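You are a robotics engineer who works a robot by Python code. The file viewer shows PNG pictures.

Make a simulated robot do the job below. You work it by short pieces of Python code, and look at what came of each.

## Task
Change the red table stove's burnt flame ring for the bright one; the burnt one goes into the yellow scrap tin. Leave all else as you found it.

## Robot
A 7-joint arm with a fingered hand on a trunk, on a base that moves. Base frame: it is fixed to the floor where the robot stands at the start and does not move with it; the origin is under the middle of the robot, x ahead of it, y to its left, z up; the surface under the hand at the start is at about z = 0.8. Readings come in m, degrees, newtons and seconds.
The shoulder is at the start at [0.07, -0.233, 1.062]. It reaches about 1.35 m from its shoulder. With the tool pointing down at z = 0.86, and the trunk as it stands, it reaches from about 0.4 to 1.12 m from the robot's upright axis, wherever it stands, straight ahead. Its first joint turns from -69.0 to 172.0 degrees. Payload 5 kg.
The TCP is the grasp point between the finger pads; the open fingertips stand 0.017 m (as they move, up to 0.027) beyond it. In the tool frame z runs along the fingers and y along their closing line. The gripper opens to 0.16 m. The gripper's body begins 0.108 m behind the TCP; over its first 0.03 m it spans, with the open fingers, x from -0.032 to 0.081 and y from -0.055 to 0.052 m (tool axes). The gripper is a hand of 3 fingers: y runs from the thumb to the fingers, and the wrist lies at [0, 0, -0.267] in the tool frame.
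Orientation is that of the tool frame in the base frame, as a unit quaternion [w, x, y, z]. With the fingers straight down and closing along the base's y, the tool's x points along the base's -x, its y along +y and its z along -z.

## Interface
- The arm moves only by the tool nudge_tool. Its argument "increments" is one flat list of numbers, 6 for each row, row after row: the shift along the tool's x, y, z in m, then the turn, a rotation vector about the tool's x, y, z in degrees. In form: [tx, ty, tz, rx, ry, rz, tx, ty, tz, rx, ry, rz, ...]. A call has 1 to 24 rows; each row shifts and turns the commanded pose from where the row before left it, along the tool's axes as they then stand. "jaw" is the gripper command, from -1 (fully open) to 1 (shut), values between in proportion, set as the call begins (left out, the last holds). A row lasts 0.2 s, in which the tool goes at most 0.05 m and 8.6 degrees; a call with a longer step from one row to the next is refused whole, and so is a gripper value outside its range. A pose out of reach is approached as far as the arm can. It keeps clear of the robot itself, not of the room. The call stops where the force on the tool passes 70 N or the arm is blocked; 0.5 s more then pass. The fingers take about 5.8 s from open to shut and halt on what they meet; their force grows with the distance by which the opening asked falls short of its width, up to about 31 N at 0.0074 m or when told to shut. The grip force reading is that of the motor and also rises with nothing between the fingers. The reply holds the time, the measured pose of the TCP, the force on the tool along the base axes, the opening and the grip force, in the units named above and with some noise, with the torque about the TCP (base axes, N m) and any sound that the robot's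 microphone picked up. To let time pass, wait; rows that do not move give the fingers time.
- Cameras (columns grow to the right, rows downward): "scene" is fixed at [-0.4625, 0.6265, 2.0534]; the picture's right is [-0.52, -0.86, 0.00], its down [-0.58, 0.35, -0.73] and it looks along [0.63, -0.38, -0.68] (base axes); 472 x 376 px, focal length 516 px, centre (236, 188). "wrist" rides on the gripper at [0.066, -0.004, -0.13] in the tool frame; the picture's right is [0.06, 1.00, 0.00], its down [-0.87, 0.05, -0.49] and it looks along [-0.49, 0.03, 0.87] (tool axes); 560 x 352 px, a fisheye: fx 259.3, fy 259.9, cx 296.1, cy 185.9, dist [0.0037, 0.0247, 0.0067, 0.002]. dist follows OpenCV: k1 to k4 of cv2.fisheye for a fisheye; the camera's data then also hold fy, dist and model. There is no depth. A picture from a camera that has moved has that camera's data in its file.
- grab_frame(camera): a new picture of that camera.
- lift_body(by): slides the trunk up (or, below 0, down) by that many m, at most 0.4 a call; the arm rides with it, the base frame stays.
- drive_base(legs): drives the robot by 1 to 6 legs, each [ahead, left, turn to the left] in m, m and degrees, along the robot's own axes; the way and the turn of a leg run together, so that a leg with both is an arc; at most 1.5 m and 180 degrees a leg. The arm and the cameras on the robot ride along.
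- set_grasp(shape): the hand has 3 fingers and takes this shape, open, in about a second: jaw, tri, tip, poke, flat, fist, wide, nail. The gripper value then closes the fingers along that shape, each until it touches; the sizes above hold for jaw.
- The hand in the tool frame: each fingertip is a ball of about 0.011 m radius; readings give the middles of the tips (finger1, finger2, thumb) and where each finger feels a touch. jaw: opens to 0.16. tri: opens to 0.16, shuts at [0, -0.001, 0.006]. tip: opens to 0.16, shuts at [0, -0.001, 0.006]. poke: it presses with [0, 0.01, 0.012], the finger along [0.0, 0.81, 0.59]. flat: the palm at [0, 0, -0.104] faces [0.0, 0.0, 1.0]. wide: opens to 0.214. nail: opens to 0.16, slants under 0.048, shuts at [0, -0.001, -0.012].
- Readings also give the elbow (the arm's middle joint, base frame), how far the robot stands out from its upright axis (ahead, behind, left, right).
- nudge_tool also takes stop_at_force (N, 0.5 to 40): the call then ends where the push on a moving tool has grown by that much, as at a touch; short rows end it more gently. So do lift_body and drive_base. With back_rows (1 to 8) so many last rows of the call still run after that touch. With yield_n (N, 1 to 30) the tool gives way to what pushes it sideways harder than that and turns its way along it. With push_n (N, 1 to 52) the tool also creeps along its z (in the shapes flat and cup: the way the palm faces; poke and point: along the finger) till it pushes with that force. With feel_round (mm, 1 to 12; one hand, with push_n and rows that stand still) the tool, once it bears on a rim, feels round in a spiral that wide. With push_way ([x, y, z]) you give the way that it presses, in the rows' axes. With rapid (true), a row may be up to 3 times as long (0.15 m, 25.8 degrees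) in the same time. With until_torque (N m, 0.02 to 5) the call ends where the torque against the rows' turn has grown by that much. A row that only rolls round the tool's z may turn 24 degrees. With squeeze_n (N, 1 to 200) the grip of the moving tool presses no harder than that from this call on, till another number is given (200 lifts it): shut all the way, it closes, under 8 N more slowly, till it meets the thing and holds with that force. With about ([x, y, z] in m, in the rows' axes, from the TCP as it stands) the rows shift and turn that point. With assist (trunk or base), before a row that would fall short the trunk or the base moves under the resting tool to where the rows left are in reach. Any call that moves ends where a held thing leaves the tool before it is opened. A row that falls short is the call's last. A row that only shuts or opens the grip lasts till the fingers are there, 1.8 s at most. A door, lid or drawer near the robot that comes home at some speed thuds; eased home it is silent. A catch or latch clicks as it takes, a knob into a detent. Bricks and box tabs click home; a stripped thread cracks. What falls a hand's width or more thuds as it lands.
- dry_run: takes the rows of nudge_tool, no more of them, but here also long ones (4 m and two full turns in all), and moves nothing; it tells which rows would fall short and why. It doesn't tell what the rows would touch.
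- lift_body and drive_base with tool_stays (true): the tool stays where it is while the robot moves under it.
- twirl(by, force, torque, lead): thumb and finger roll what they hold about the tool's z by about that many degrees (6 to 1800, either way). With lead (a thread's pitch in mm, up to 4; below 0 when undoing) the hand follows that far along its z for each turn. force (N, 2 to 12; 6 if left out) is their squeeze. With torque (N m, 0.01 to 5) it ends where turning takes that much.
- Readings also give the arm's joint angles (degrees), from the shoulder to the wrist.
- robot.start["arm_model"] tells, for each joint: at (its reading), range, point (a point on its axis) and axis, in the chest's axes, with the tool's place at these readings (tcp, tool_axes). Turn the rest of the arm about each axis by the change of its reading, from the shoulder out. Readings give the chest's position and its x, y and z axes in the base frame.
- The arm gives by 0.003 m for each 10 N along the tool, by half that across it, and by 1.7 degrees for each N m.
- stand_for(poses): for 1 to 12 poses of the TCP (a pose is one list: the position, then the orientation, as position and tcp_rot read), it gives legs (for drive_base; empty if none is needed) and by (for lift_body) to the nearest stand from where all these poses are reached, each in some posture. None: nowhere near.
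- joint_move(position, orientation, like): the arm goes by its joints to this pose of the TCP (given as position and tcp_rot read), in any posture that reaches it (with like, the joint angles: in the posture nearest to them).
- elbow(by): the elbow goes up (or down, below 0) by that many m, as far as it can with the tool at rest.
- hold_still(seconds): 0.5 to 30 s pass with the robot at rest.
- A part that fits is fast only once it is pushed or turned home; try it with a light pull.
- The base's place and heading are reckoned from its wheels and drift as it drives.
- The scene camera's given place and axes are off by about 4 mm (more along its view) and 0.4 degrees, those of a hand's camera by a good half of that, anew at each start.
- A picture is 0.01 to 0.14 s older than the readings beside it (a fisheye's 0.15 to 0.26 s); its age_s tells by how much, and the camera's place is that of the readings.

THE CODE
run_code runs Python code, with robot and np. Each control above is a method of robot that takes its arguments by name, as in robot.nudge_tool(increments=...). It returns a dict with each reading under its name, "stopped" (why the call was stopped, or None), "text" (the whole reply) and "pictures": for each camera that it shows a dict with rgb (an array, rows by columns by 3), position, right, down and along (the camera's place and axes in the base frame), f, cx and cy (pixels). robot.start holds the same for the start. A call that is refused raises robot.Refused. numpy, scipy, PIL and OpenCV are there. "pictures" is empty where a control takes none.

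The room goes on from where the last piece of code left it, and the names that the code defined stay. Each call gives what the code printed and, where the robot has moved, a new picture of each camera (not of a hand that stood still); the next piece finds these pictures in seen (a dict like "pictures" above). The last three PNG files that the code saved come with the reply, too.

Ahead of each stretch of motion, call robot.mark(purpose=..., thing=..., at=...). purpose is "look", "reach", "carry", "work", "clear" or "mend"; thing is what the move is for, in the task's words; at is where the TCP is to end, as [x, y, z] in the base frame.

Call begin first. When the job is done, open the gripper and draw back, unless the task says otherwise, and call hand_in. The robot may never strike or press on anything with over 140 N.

Request:
begin()

```text
The code runs in /workdir/runs/start0.
clock: 0.0
position: [0.4807, -0.0218, 1.1167]
tcp_rot: [0.0, 0.0, 1.0, -0.001]
wrist_force: [-0.3, -0.2, 1.1]
moment: [0.0, -0.01, -0.01]
opening: 0.1598
grip_force: 0.0
shape: jaw
fingertips: [[0.0152, 0.0897, 0.0062], [-0.0152, 0.09, 0.0076], [0.0003, -0.092, 0.0053]]
joint angles: [138.8, 27.0, -89.9, 122.8, -83.6, 48.4, 98.7]
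elbow: [0.4115, -0.4554, 1.4513]
trunk travel left (down, up): [-0.452, 0.488]
robot x, y, heading: [-0.002, 0.001, 0.1]
stands out: [0.539, 0.28, 0.28, 0.532]
chest position: [0.0038, -0.0019, 1.0613]
chest axes: [[1.0, 0.0, -0.0033], [0.0, 1.0, 0.0028], [0.0033, -0.0028, 1.0]]
at 0 s; pictures: scene, wrist
```

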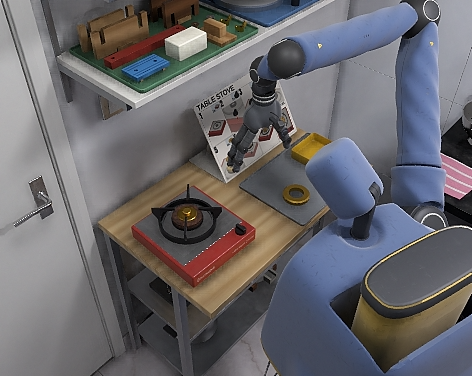

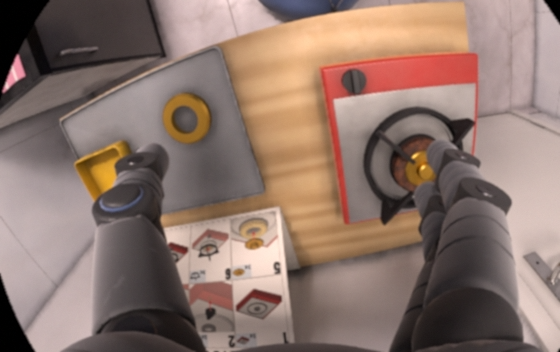

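```python
from PIL import Image
import cv2
print(robot.start.keys())
for k,v in robot.start.items():
    if k not in('pictures',): print(k, v)
for c,p in robot.start['pictures'].items():
    print(c, {k:v for k,v in p.items() if k!='rgb'})
def save(img,name,box=None,s=3):
    im=Image.fromarray(img)
    if box: im=im.crop(box)
    im=im.resize((int(im.width*s),int(im.height*s)),Image.BICUBIC); im.save(name)
P=robot.start['pictures']
save(P['scene']['rgb'],'a.png',(90,60,350,320),4)
save(P['wrist']['rgb'],'b.png',None,2.5)
save(P['scene']['rgb'],'c.png',(180,70,310,190),8)
```

```text
dict_keys(['stopped', 'text', 'clock', 'position', 'tcp_rot', 'wrist_force', 'moment', 'opening', 'grip_force', 'shape', 'fingertips', 'joint angles', 'elbow', 'trunk travel left (down, up)', 'robot x, y, heading', 'stands out', 'chest position', 'chest axes', 'pictures', 'arm_model'])
stopped None
text clock: 0.0
position: [0.4807, -0.0218, 1.1167]
tcp_rot: [0.0, 0.0, 1.0, -0.001]
wrist_force: [-0.3, -0.2, 1.1]
moment: [0.0, -0.01, -0.01]
opening: 0.1598
grip_force: 0.0
shape: jaw
fingertips: [[0.0152, 0.0897, 0.0062], [-0.0152, 0.09, 0.0076], [0.0003, -0.092, 0.0053]]
joint angles: [138.8, 27.0, -89.9, 122.8, -83.6, 48.4, 98.7]
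elbow: [0.4115, -0.4554, 1.4513]
trunk travel left (down, up): [-0.452, 0.488]
robot x, y, heading: [-0.002, 0.001, 0.1]
stands out: [0.539, 0.28, 0.28, 0.532]
chest position: [0.0038, -0.0019, 1.0613]
chest axes: [[1.0, 0.0, -0.0033], [0.0, 1.0, 0.0028], [0.0033, -0.0028, 1.0]]
clock 0.0
position [0.4807, -0.0218, 1.1167]
tcp_rot [0.0, 0.0, 1.0, -0.001]
wrist_force [-0.3, -0.2, 1.1]
moment [0.0, -0.01, -0.01]
opening 0.1598
grip_force 0.0
shape jaw
fingertips [[0.0152, 0.0897, 0.0062], [-0.0152, 0.09, 0.0076], [0.0003, -0.092, 0.0053]]
joint angles [138.8, 27.0, -89.9, 122.8, -83.6, 48.4, 98.7]
elbow [0.4115, -0.4554, 1.4513]
trunk travel left (down, up) [-0.452, 0.488]
robot x, y, heading [-0.002, 0.001, 0.1]
stands out [0.539, 0.28, 0.28, 0.532]
chest position [0.0038, -0.0019, 1.0613]
chest axes [[1.0, 0.0, -0.0033], [0.0, 1.0, 0.0028], [0.0033, -0.0028, 1.0]]
arm_model {'at': [138.84, 26.96, -89.92, 122.81, -83.61, 48.43, 98.72], 'range': [[-66.0, 170.0], [-23.0, 147.0], [-147.0, 147.0], [2.0, 144.0], [-84.0, 84.0], [-115.0, 115.0], [-172.0, 172.0]], 'point': [[0.0665, -0.1423, 0.0012], [0.0665, -0.2302, 0.0014], [0.1649, -0.3063, 0.115], [0.4059, -0.4501, 0.3929], [0.4017, -0.0243, 0.3877], [0.4717, -0.0139, 0.3255], [0.4721, -0.0142, 0.2705]], 'axis': [[0.0, -1.0, 0.0028], [0.755, -0.0019, -0.6557], [0.5845, -0.4514, 0.6742], [-0.7554, 0.0007, 0.6553], [0.6518, 0.1041, 0.7512], [-0.1513, 0.9885, -0.0057], [0.0056, -0.0049, -1.0]], 'slides': [False, False, False, False, False, False, False], 'tcp': [0.4732, -0.0152, 0.0588], 'tool_axes': [[-1.0, 0.0002, -0.0056], [0.0003, 1.0, -0.0049], [0.0056, -0.0049, -1.0]]}
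scene {'position': array([-0.4625,  0.6265,  2.0534]), 'right': array([-0.5169, -0.856 ,  0.    ]), 'down': array([-0.5808,  0.3507, -0.7346]), 'along': array([ 0.6288, -0.3797, -0.6785]), 'f': 516.5, 'cx': 236.0, 'cy': 188.0, 'age_s': 0.123}
wrist {'position': array([ 0.4146, -0.0243,  1.2474]), 'right': array([-6.140e-02,  9.981e-01,  1.000e-04]), 'down': array([0.8699, 0.0535, 0.4903]), 'along': array([ 0.4894,  0.0303, -0.8715]), 'f': 259.3, 'cx': 296.1, 'cy': 185.9, 'fy': 259.9, 'dist': array([0.0037, 0.0247, 0.0067, 0.002 ]), 'model': 'fisheye', 'age_s': 0.199}
at 0 s; pictures: a.png, b.png, c.png
```

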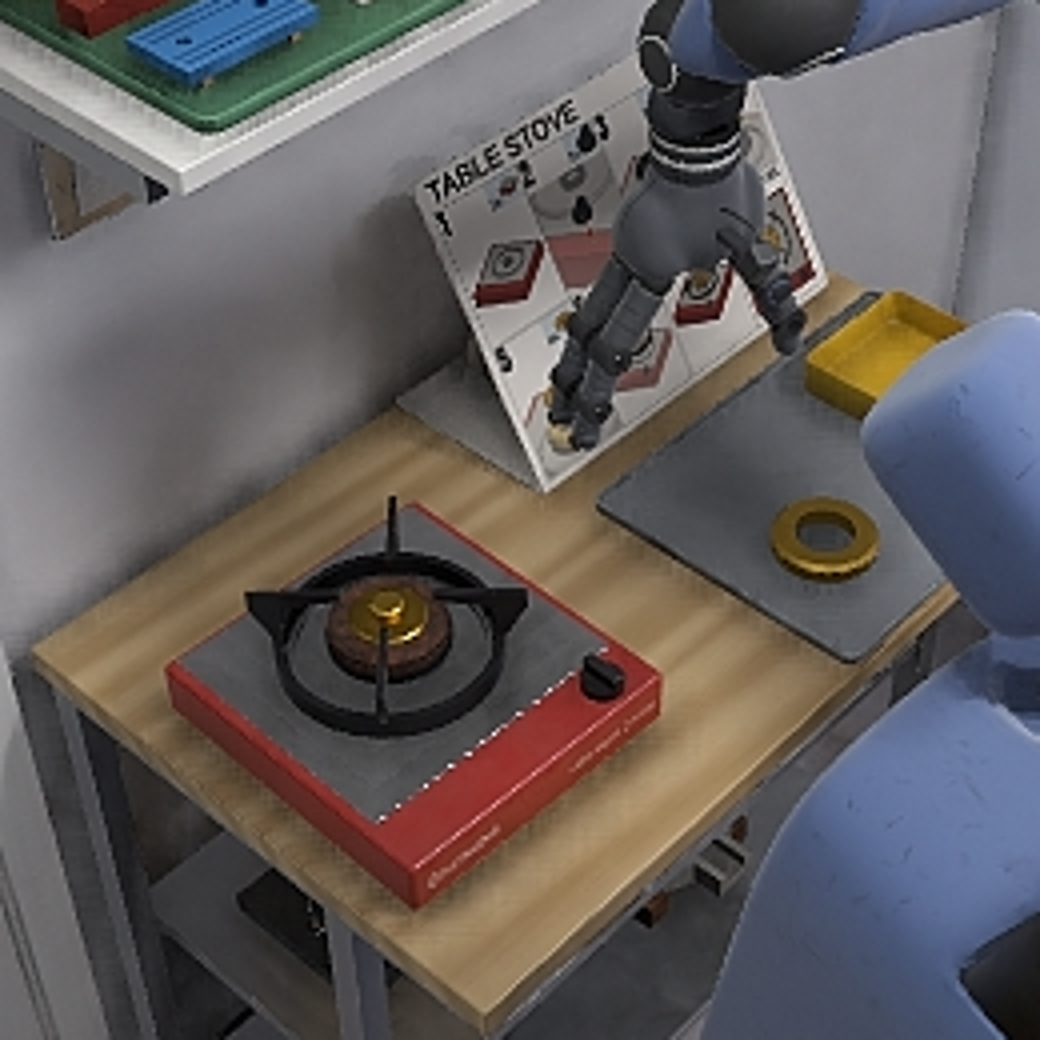

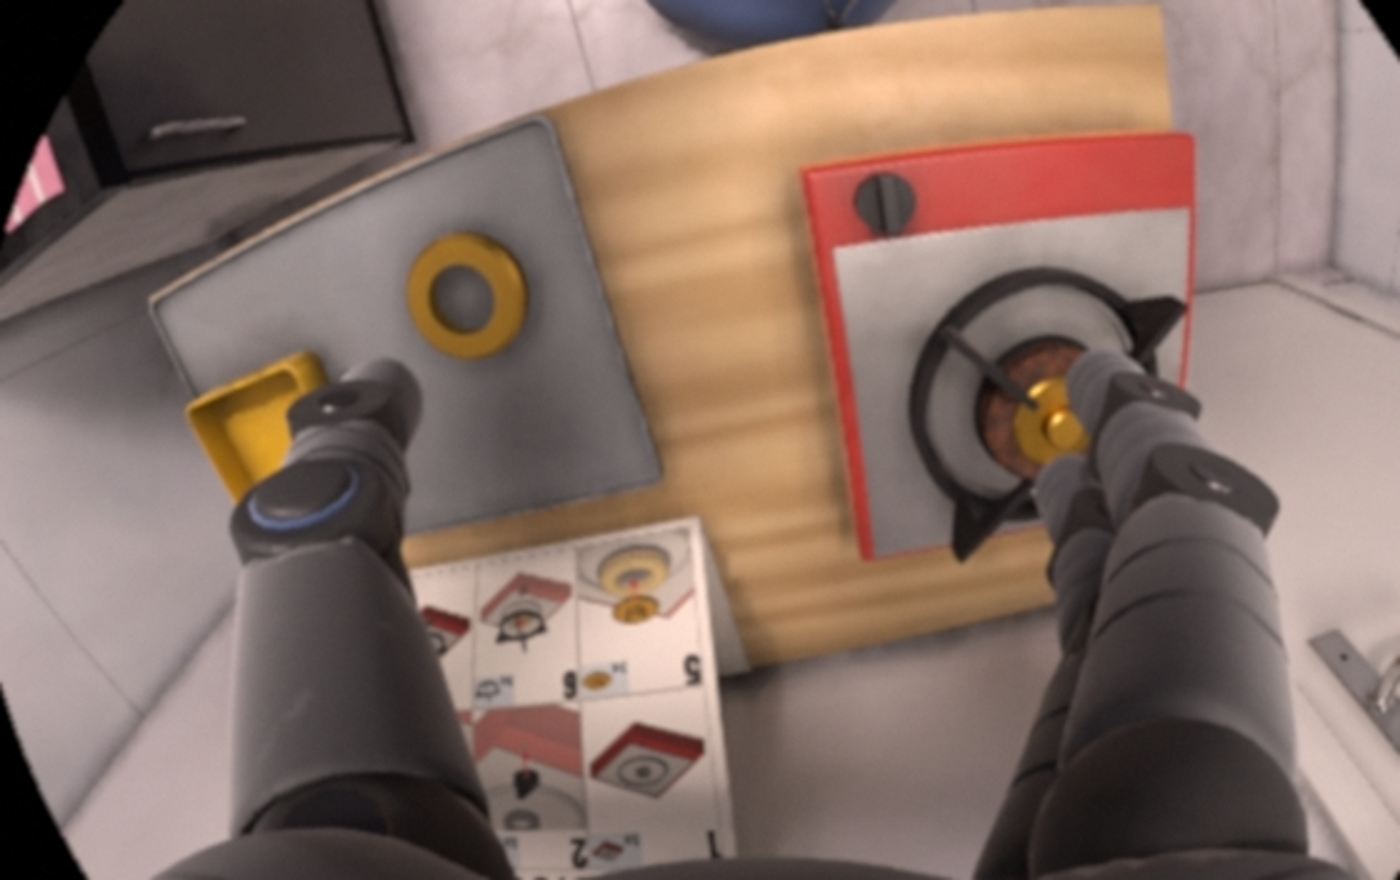

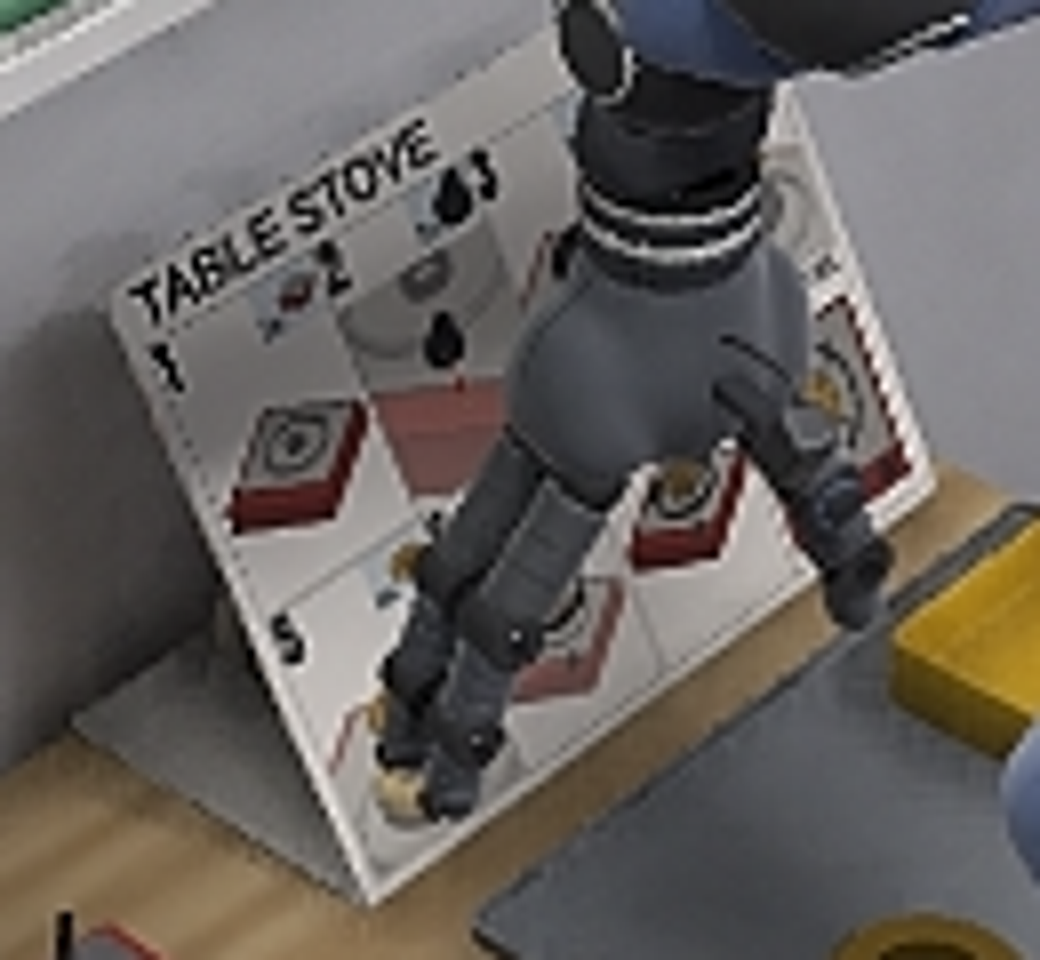

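```python
from scipy.spatial.transform import Rotation as Rot
def proj(cam,X):
    X=np.atleast_2d(X)-cam['position']
    x=X@cam['right'];y=X@cam['down'];z=X@cam['along']
    if cam.get('model')=='fisheye':
        r=np.hypot(x,y)+1e-12;th=np.arctan2(r,z);k=cam['dist']
        td=th*(1+k[0]*th**2+k[1]*th**4+k[2]*th**6+k[3]*th**8)
        return np.stack([cam['cx']+cam['f']*td*x/r,cam['cy']+cam['fy']*td*y/r],-1)
    return np.stack([cam['cx']+cam['f']*x/z,cam['cy']+cam['f']*y/z],-1)
def ray(cam,u,v):
    if cam.get('model')=='fisheye':
        a=(u-cam['cx'])/cam['f'];b=(v-cam['cy'])/cam['fy'];td=np.hypot(a,b)+1e-12;th=td;k=cam['dist']
        for i in range(30):
            th=th-(th*(1+k[0]*th**2+k[1]*th**4+k[2]*th**6+k[3]*th**8)-td)/(1+3*k[0]*th**2+5*k[1]*th**4+7*k[2]*th**6+9*k[3]*th**8)
        d=np.array([np.sin(th)*a/td,np.sin(th)*b/td,np.cos(th)])
    else:
        d=np.array([(u-cam['cx'])/cam['f'],(v-cam['cy'])/cam['f'],1.])
    d=d[0]*cam['right']+d[1]*cam['down']+d[2]*cam['along']
    return d/np.linalg.norm(d)
def onz(cam,u,v,z):
    d=ray(cam,u,v);return cam['position']+d*(z-cam['position'][2])/d[2]
def tri(obs):
    A=np.zeros((3,3));b=np.zeros(3)
    for cam,u,v in obs:
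        d=ray(cam,u,v);M=np.eye(3)-np.outer(d,d);A+=M;b+=M@cam['position']
    X=np.linalg.solve(A,b)
    return X,[np.round(proj(c,X)[0]-[u,v],1) for c,u,v in obs]
def avg(camera,n=8):
    fr=[robot.grab_frame(camera=camera)['pictures'][camera] for i in range(n)]
    c=dict(fr[-1]);c['rgb']=np.mean([f['rgb'].astype(float) for f in fr],0).round().astype(np.uint8)
    for k in('position','right','down','along'): c[k]=np.mean([f[k] for f in fr],0)
    return c
def rect(cam,O,U,V,w,h):
    # pixel (i,j) -> O+U*i+V*j
    i,j=np.meshgrid(np.arange(w),np.arange(h))
    X=np.array(O)+i.reshape(-1,1)*np.array(U)+j.reshape(-1,1)*np.array(V)
    p=proj(cam,X).reshape(h,w,2).astype(np.float32)
    return cv2.remap(cam['rgb'],p[...,0],p[...,1],cv2.INTER_CUBIC)
def top(cam,c,z,half,name=None,n=900,grid=0.02):
    s=2*half/n
    im=rect(cam,[c[0]+half,c[1]+half,z],[0,-s,0],[-s,0,0],n,n).copy()
    if grid:
        for g in np.arange(np.ceil((c[0]-half)/grid)*grid,c[0]+half,grid):
            j=int(round((c[0]+half-g)/s));cv2.line(im,(0,j),(12,j),(0,255,255),1);cv2.putText(im,'%.2f'%g,(14,j+4),0,0.4,(0,255,255),1)
            for g2 in np.arange(np.ceil((c[1]-half)/grid)*grid,c[1]+half,grid):
                i=int(round((c[1]+half-g2)/s));cv2.circle(im,(i,j),1,(0,255,255),-1)
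        for g in np.arange(np.ceil((c[1]-half)/grid)*grid,c[1]+half,grid):
            i=int(round((c[1]+half-g)/s));cv2.line(im,(i,0),(i,12),(0,255,255),1);cv2.putText(im,'%.2f'%g,(i-16,24),0,0.4,(0,255,255),1)
    if name: Image.fromarray(im).save(name)
    return im
S0=avg('scene',12);W0=avg('wrist',12)
print(robot.grab_frame(camera='scene')['text'])
save(S0['rgb'],'a.png',(120,170,270,295),8)
save(W0['rgb'],'b.png',(310,40,500,240),6)
save(W0['rgb'][::-1,::-1].copy(),'c.png',(560-310,0,560-150,160),7)
```

```text
taken
at 0 s; pictures: a.png, b.png, c.png
```

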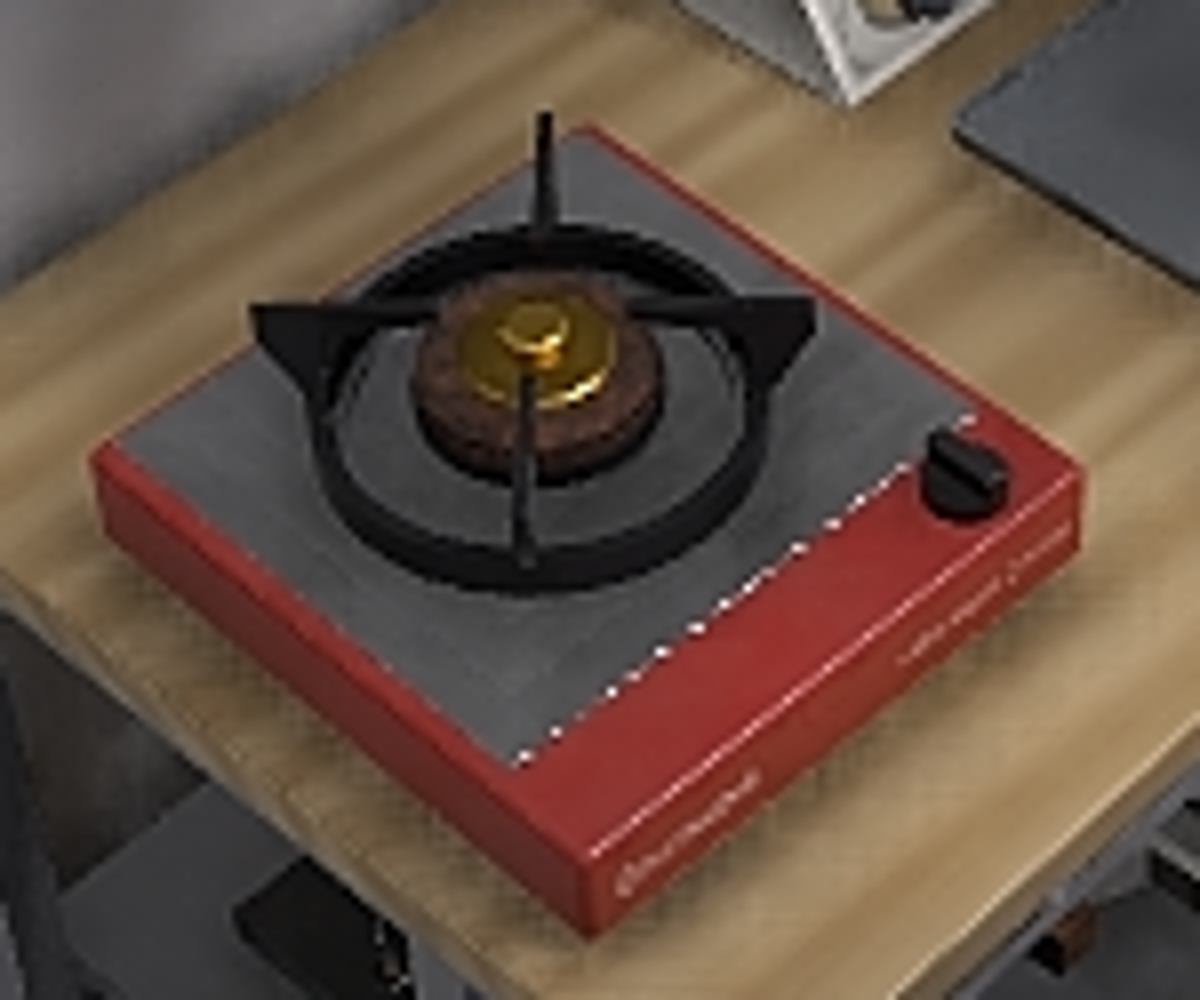

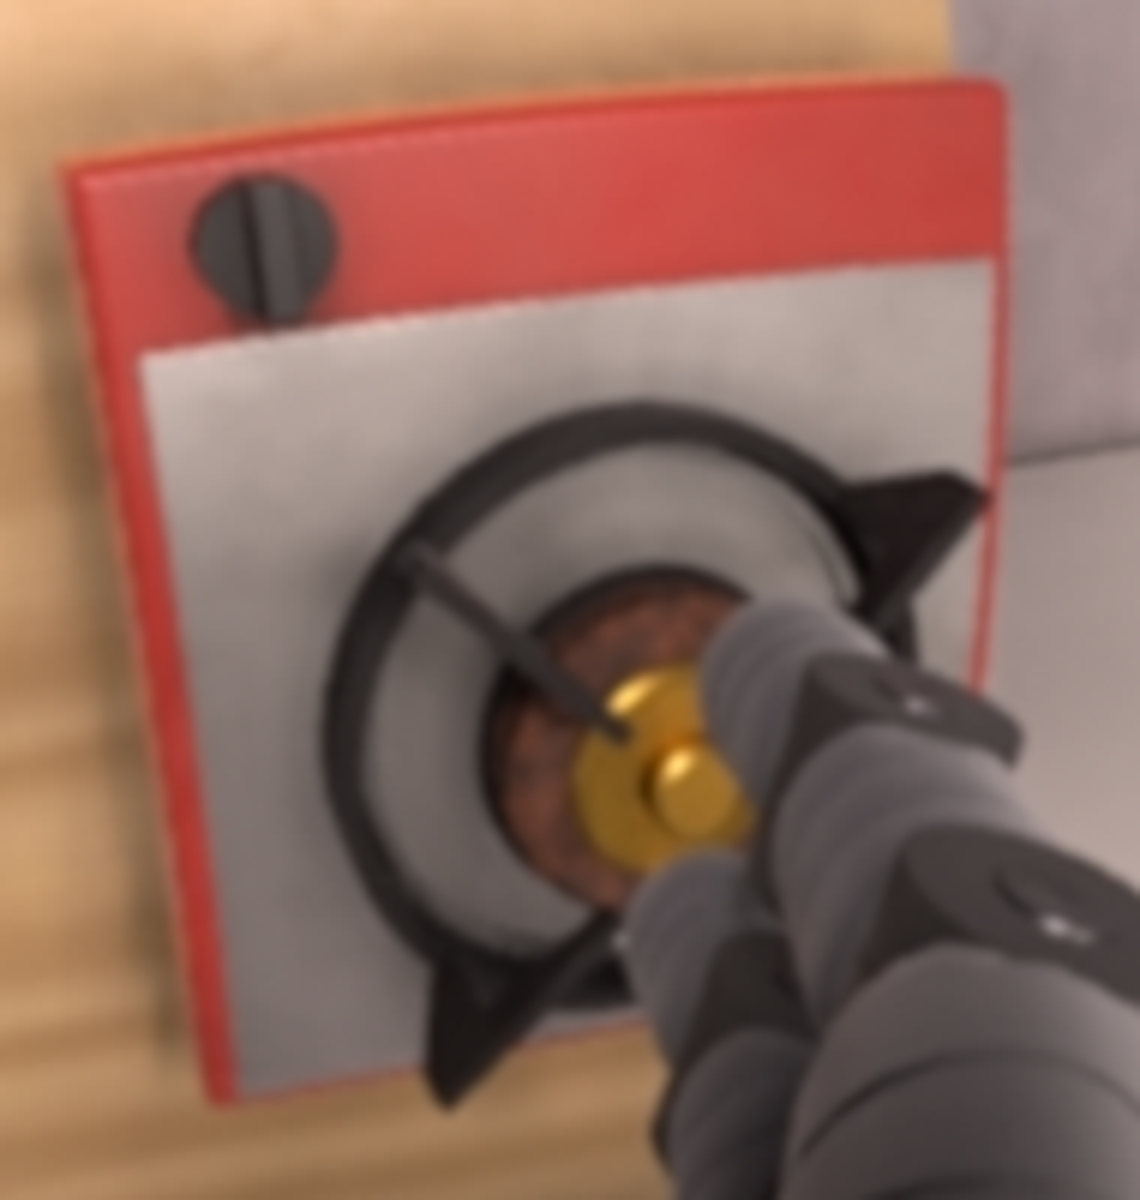

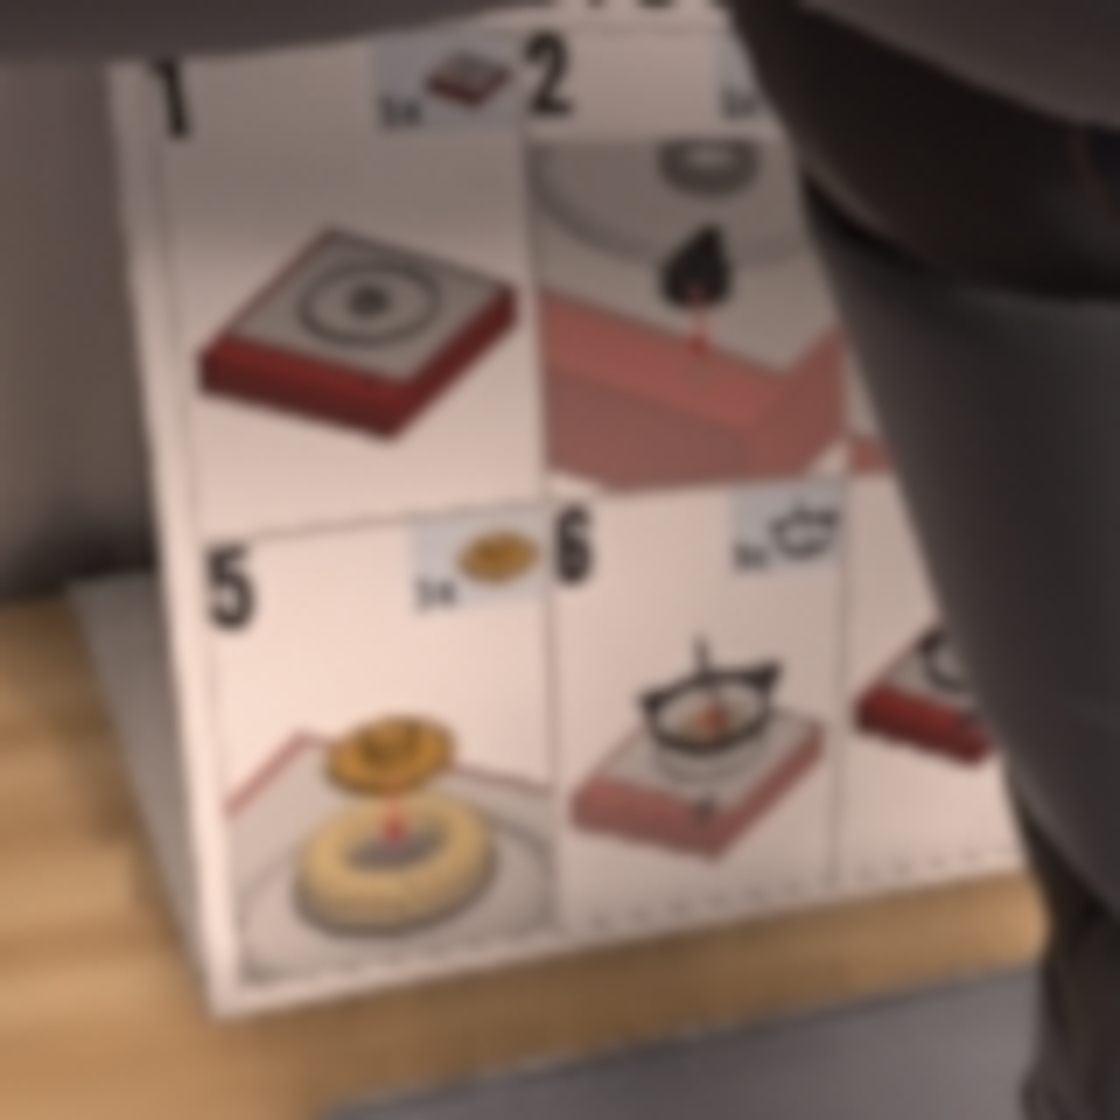

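```python
def cp(x,y,o,s): return (o[0]+(x+.5)/s-.5,o[1]+(y+.5)/s-.5)
pts={'capknob':((534,322),(697,795)),'greyNR':((975,415),(140,355)),'greyNL':((512,770),(995,260)),'greyFR':((580,135),(240,1098)),
'prongNR':((815,300),(410,555)),'prongFR':((545,115),(447,1105)),'prongNL':((522,490),(988,497)),'prongNRin':((620,303),(628,735)),'knob':((966,455),(275,245))}
for k,(a,b) in pts.items():
    X,e=tri([(S0,*cp(*a,(120,170),8)),(W0,*cp(*b,(310,40),6))]);print(k,X.round(4),e)
pts={'ring':((825,530),(463,297)),'matFL':((598,505),(661,478)),'matNL':((850,660),(550,117)),'card':((545,490),(698,519)),'tableNL':((485,1015),(1160,7)),'tinNL':((862,393),(308,353))}
for k,(a,b) in pts.items():
    X,e=tri([(S0,*cp(*a,(90,60),4)),(W0,*cp(*b,(0,0),2.5))]);print(k,X.round(4),e)
top(S0,[0.56,0.0],0.8,0.45,'a.png',1000,0.05);top(W0,[0.56,0.0],0.8,0.45,'b.png',1000,0.05);
```

```text
capknob [0.5624 0.1796 0.933 ] [array([1.4, 1.5]), array([1.3, 3.9])]
greyNR [0.4786 0.0342 0.8827] [array([1.1, 0.4]), array([1.7, 2.1])]
greyNL [0.4183 0.2675 0.8776] [array([1.1, 0.7]), array([1.1, 2. ])]
greyFR [0.6988 0.0925 0.8799] [array([1.2, 1.6]), array([0.8, 3.6])]
prongNR [0.506  0.0871 0.9468] [array([1.7, 1.1]), array([2.4, 4.4])]
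prongFR [0.6513 0.1287 0.9446] [array([1.2, 1.9]), array([0.8, 4.4])]
prongNL [0.4733 0.2281 0.9496] [array([1.7, 1.5]), array([1.8, 4.3])]
prongNRin [0.5447 0.1506 0.9431] [array([1.6, 1.6]), array([1.7, 4.6])]
knob [0.4469 0.0584 0.9027] [array([1. , 0.4]), array([1.6, 2. ])]
ring [ 0.5166 -0.1969  0.8663] [array([-0.7,  0.2]), array([-1.3, -0.4])]
matFL [ 0.6579 -0.0659  0.8445] [array([0.8, 0.5]), array([0.9, 1.6])]
matNL [ 0.4062 -0.1446  0.837 ] [array([-0.6,  0.2]), array([-1.2, -0.5])]
card [ 0.6966 -0.0374  0.8425] [array([1.3, 1.2]), array([1.2, 2.9])]
tableNL [0.2785 0.2595 0.8135] [array([0.5, 0.2]), array([0.5, 0.8])]
tinNL [ 0.498  -0.2046  1.0233] [array([-0.5,  0.6]), array([-2.1,  0.4])]
at 0 s; pictures: a.png, b.png
```

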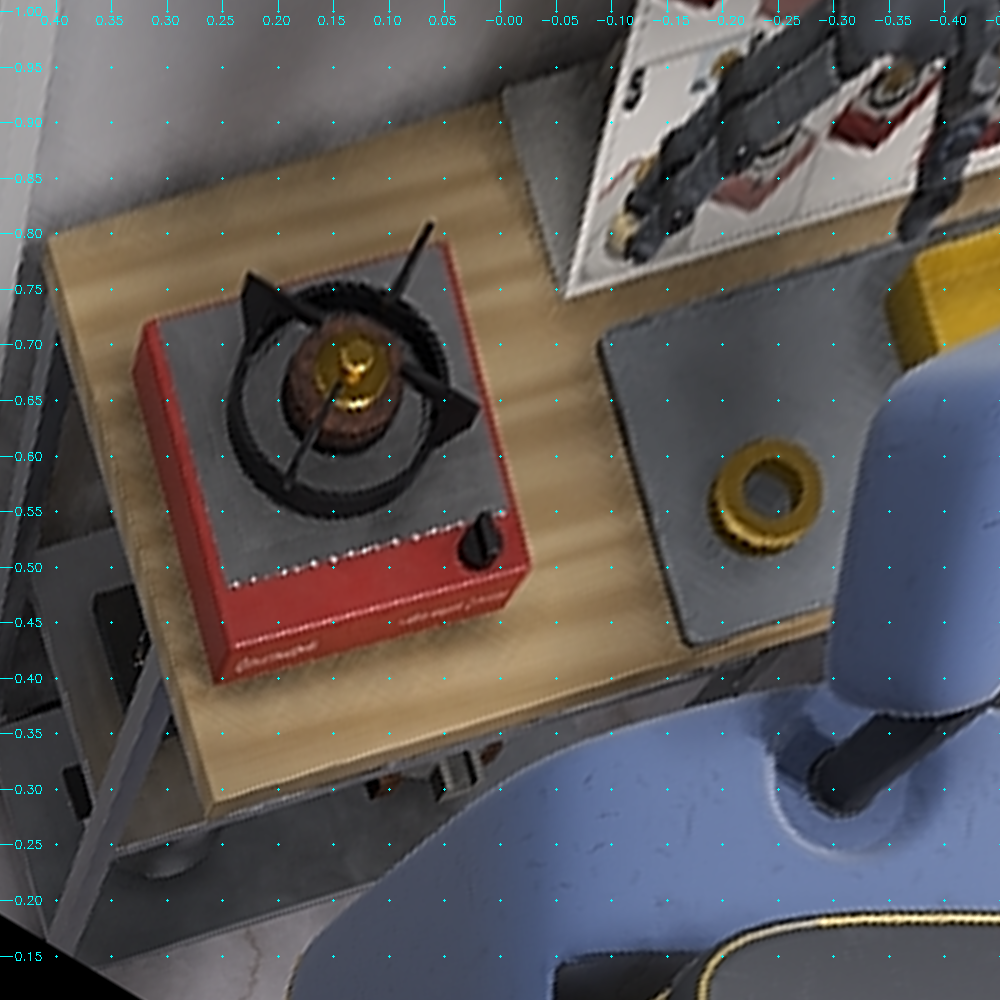

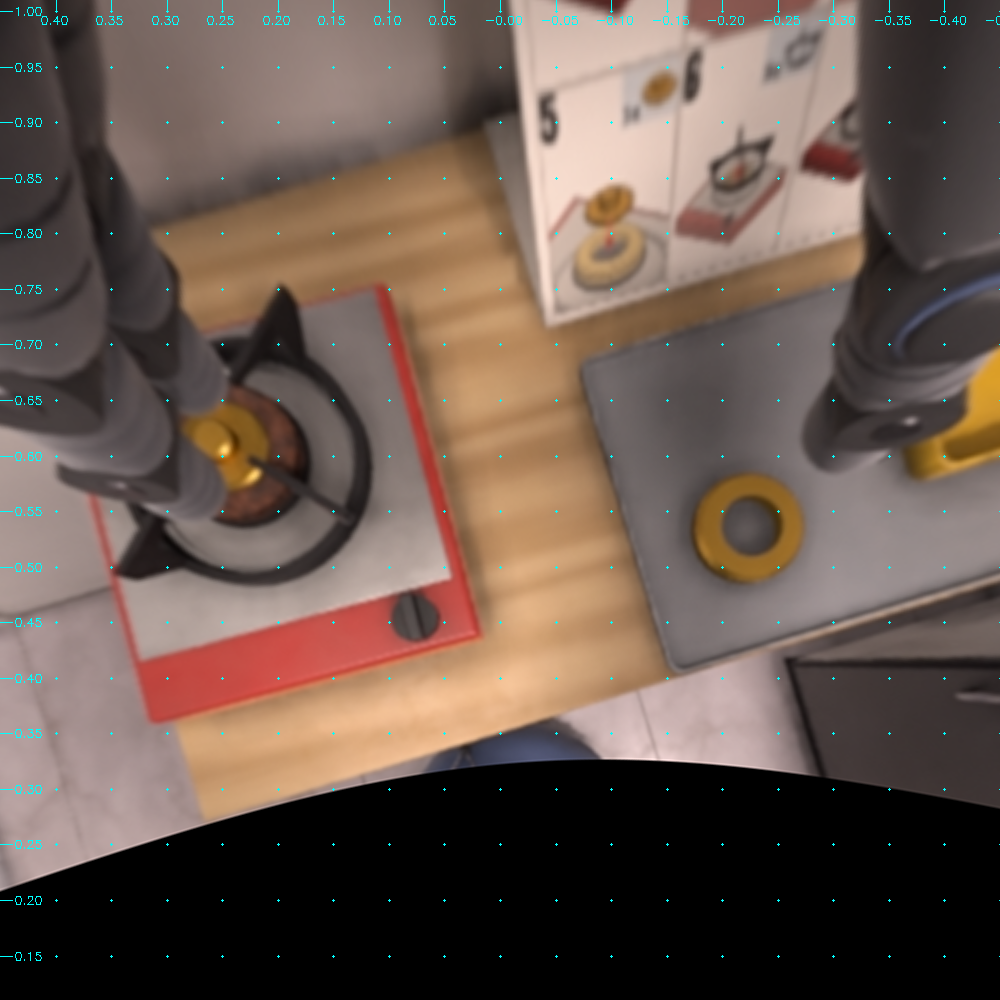

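```python
yaw=np.radians(14.7);U=np.array([np.cos(yaw),np.sin(yaw),0]);V=np.array([-np.sin(yaw),np.cos(yaw),0])
def uv(X): return np.array([X@U,X@V,X[2]]).round(3)
for n,p in {'tableFL':(33,653),'tableNL':(485,1015),'tableFR':(830,275),'matFL':(598,505),'matNL':(850,660),'cardL':(545,490),'cardR':(828,280),'cardback':(397,402),'stoveNLbottom':(415,908),'stoveNRb':(660,712),'tinFLb':(806,388)}.items():
    print(n,uv(onz(S0,*cp(*p,(90,60),4),0.83)))
for n,p in {'matNR':(150,300),'matNL':(550,117),'matFL':(661,478),'tableNL':(1160,7),'cardL':(698,519)}.items():
    print('W',n,uv(onz(W0,*cp(*p,(0,0),2.5),0.83)))
for n,p in {'tinNL':(308,353),'tinNR':(188,408)}.items():
    print('W',n,uv(onz(W0,*cp(*p,(0,0),2.5),0.865)))
for uw in(0.86,0.88,0.9):
    d=ray(S0,57,59);X=S0['position']+d*(uw-S0['position']@U)/(d@U);print(uv(X),uv(onz(S0,135,99,X[2])),uv(onz(S0,320,3,X[2])))
save(S0['rgb'],'a.png',None,3)
```

```text
tableFL [0.84  0.206 0.83 ]
tableNL [0.328 0.188 0.83 ]
tableFR [ 0.704 -0.648  0.83 ]
matFL [ 0.634 -0.242  0.83 ]
matNL [ 0.359 -0.25   0.83 ]
cardL [ 0.682 -0.224  0.83 ]
cardR [ 0.7  -0.64  0.83]
cardback [ 0.866 -0.214  0.83 ]
stoveNLbottom [0.43  0.161 0.83 ]
stoveNRb [ 0.431 -0.102  0.83 ]
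tinFLb [ 0.607 -0.494  0.83 ]
W matNR [ 0.367 -0.64   0.83 ]
W matNL [ 0.357 -0.243  0.83 ]
W matFL [ 0.624 -0.235  0.83 ]
W tableNL [0.336 0.168 0.83 ]
W cardL [ 0.666 -0.216  0.83 ]
W tinNL [ 0.455 -0.457  0.865]
W tinNR [ 0.463 -0.61   0.865]
[0.86  0.191 1.406] [0.572 0.167 1.406] [ 0.591 -0.545  1.406]
[0.88  0.182 1.395] [0.587 0.157 1.395] [ 0.606 -0.568  1.395]
[0.9   0.173 1.384] [0.602 0.148 1.384] [ 0.622 -0.59   1.384]
at 0 s; pictures: a.png
```

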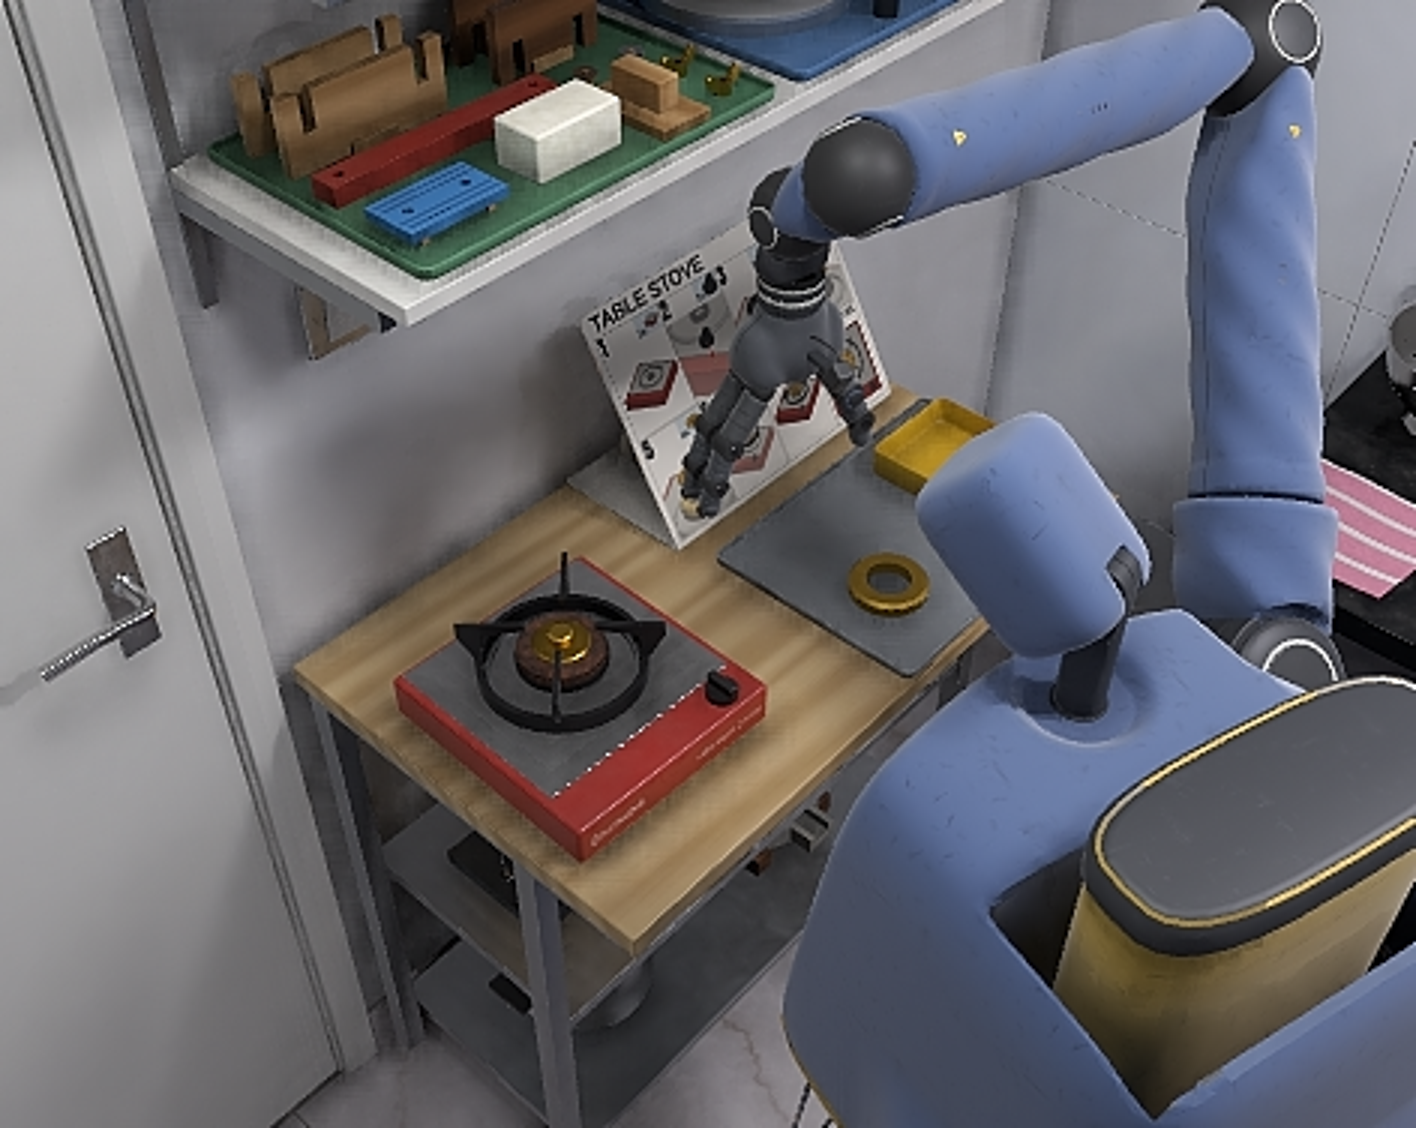

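```python
print(uv(onz(S0,338/3,1075/3,0)),uv(onz(S0,372/3,1053/3,0)),uv(onz(W0,1200/2.5,293/2.5,0)),uv(onz(W0,1275/2.5,280/2.5,0)))
last=robot.start
def Rq(q): return Rot.from_quat([q[1],q[2],q[3],q[0]])
R0=Rot.from_matrix(np.diag([-1.,1,-1]))
def Ryaw(d): return Rot.from_euler('z',d,degrees=True)*R0
def W(u,v,z): return U*u+V*v+np.array([0,0,z])
def rows_from(p0,r0,poses):
    out=[];p,r=np.array(p0,float),r0
    for pn,rn in poses:
        out+=list(r.inv().apply(pn-p))+list((r.inv()*rn).as_rotvec(degrees=True));p,r=pn,rn
    return [float(x) for x in out]
def plan(wps,R1=None,step=0.03,blend=0.03,p0=None,r0=None,rs=(0,1),nmin=2):
    p0=np.array(last['position']) if p0 is None else np.array(p0);r0=Rq(last['tcp_rot']) if r0 is None else r0
    R1=r0 if R1 is None else R1
    P=[p0]+[np.array(w,float) for w in wps];pts=[P[0]]
    for i in range(1,len(P)-1):
        a=P[i-1]-P[i];b=P[i+1]-P[i];la,lb=np.linalg.norm(a),np.linalg.norm(b)
        A=P[i]+a/la*min(blend,la*.5);B=P[i]+b/lb*min(blend,lb*.5)
        for t in np.linspace(0,1,12): pts.append((1-t)**2*A+2*t*(1-t)*P[i]+t*t*B)
    pts.append(P[-1]);pts=np.array(pts)
    s=np.r_[0,np.cumsum(np.linalg.norm(np.diff(pts,axis=0),axis=1)+1e-9)];L=s[-1]
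    rv=(r0.inv()*R1).as_rotvec();ang=np.degrees(np.linalg.norm(rv))
    n=int(max(nmin,np.ceil(L/step)+1,np.ceil(ang/(rs[1]-rs[0])/7.5)+1));n=min(n,24)
    w=np.ones(n)
    if n>=3: w[0]=w[-1]=0.5
    f=np.cumsum(w)/w.sum()
    poses=[(np.array([np.interp(x*L,s,pts[:,k]) for k in range(3)]),r0*Rot.from_rotvec(rv*np.clip((x-rs[0])/(rs[1]-rs[0]),0,1))) for x in f]
    return rows_from(p0,r0,poses)
def show(r):
    print({k:r[k] for k in r if k not in('text','pictures','stands out','chest axes','robot x, y, heading','trunk travel left (down, up)')})
def nudge(rows,**kw):
    global last
    r=robot.nudge_tool(increments=rows,**kw);last=r;show(r);return r
def go(wps,R1=None,step=0.03,blend=0.03,rs=(0,1),nmin=2,**kw):
    return nudge(plan(wps,R1,step,blend,rs=rs,nmin=nmin),**kw)
AM=robot.start['arm_model']
def fk(r):
    q=np.array(r['joint angles'])-AM['at'];pts=[np.array(p) for p in AM['point']]+[np.array(AM['tcp'])];ax=[np.array(a) for a in AM['axis']]
    for i in range(7):
        Ri=Rot.from_rotvec(ax[i]/np.linalg.norm(ax[i])*np.radians(q[i]))
        for j in range(i+1,8): pts[j]=pts[i]+Ri.apply(pts[j]-pts[i])
        for j in range(i+1,7): ax[j]=Ri.apply(ax[j])
    C=np.array(r['chest axes'])
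    return [np.array(r['chest position'])+p@C for p in pts]
print([uv(p) for p in fk(last)[3:]],uv(np.array(last['position'])))
R15=Ryaw(14.7)
rows=rows_from(last['position'],Rq(last['tcp_rot']),[(W(0.53,0.02,1.02),R15),(W(0.59,0.03,0.98),R15),(W(0.59,0.03,0.89),R15),(W(0.59,0.03,0.98),R15),(W(0.57,-0.23,0.98),R15),(W(0.57,-0.23,0.84),R15),(W(0.57,-0.23,0.98),R15),(W(0.53,-0.55,0.95),R15),(W(0.53,-0.55,0.85),R15),(W(0.45,-0.32,0.95),R15),(W(0.45,-0.32,0.84),R15),(W(0.39,-0.17,0.86),R15)])
print(robot.dry_run(increments=rows)['text'])
```

```text
[0.887 0.277 0.   ] [0.88  0.222 0.   ] [0.846 0.856 0.   ] [0.834 1.097 0.   ]
[array([ 0.283, -0.543,  1.451]), array([ 0.387, -0.13 ,  1.448]), array([ 0.457, -0.137,  1.385]), array([ 0.457, -0.138,  1.33 ]), array([ 0.457, -0.138,  1.118])] [ 0.459 -0.143  1.117]
would fall short: row 12 (row 12: joint 3, 4 at its end (1 is at the shoulder); short by 0.051 m and 1.0 degrees; the last pose is in reach with the trunk moved by -0.1 m; with assist the robot looks for a place from which the rows are in reach)
fingertips at the last pose, as now bent (base frame): [[0.382, 0.02, 0.854], [0.411, 0.027, 0.854], [0.442, -0.153, 0.856]]
at 0 s; pictures: scene, wrist
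```

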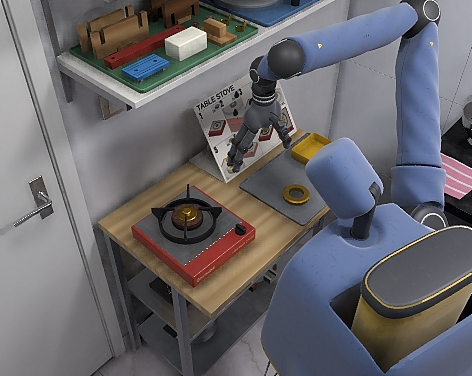

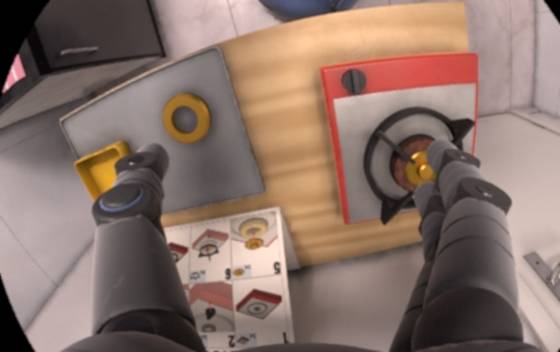

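```python
robot.mark(purpose='reach',thing="the stove's pan support",at=[0.562,0.178,0.895])
last=robot.set_grasp(shape='wide');show(last)
go([W(0.535,0.0,1.015)],R15,step=0.04)
W1=avg('wrist');S1=avg('scene')
print([uv(p) for p in fk(last)[3:]])
save(W1['rgb'],'a.png',None,2.5);save(S1['rgb'],'b.png',None,3)
```

```text
{'stopped': None, 'clock': 0.9, 'position': [0.4794, -0.0211, 1.1161], 'tcp_rot': [0.0, 0.0, 1.0, 0.0], 'wrist_force': [0.6, 0.2, 0.6], 'moment': [0.01, 0.0, 0.0], 'opening': 0.212, 'grip_force': 0.0, 'shape': 'wide', 'fingertips': [[0.0151, 0.118, -0.0117], [-0.0154, 0.118, -0.0106], [0.0002, -0.1197, -0.0156]], 'joint angles': [138.8, 27.0, -89.9, 122.9, -83.6, 48.5, 98.8], 'elbow': [0.4107, -0.4573, 1.4529], 'chest position': [0.0038, -0.0019, 1.0613]}
{'stopped': None, 'clock': 3.4, 'position': [0.5164, 0.1356, 1.0135], 'tcp_rot': [-0.002, -0.126, 0.992, 0.0], 'wrist_force': [-0.6, 0.4, -0.3], 'moment': [-0.01, -0.03, -0.01], 'opening': 0.2139, 'grip_force': 0.1, 'shape': 'wide', 'fingertips': [[0.0151, 0.1181, -0.0109], [-0.0157, 0.1189, -0.0104], [-0.0004, -0.118, -0.0148]], 'joint angles': [137.4, 10.0, -101.4, 116.0, -64.8, 40.4, 96.1], 'elbow': [0.4523, -0.2919, 1.4704], "joints allow a turn about the tool's z of": [80.0, -280.0], 'chest position': [0.004, -0.0027, 1.0628]}
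[array([ 0.365, -0.399,  1.47 ]), array([ 0.472, -0.003,  1.356]), array([0.532, 0.003, 1.284]), array([0.532, 0.003, 1.229]), array([0.532, 0.002, 1.018])]
at 3 s; pictures: scene, wrist, a.png, b.png
```

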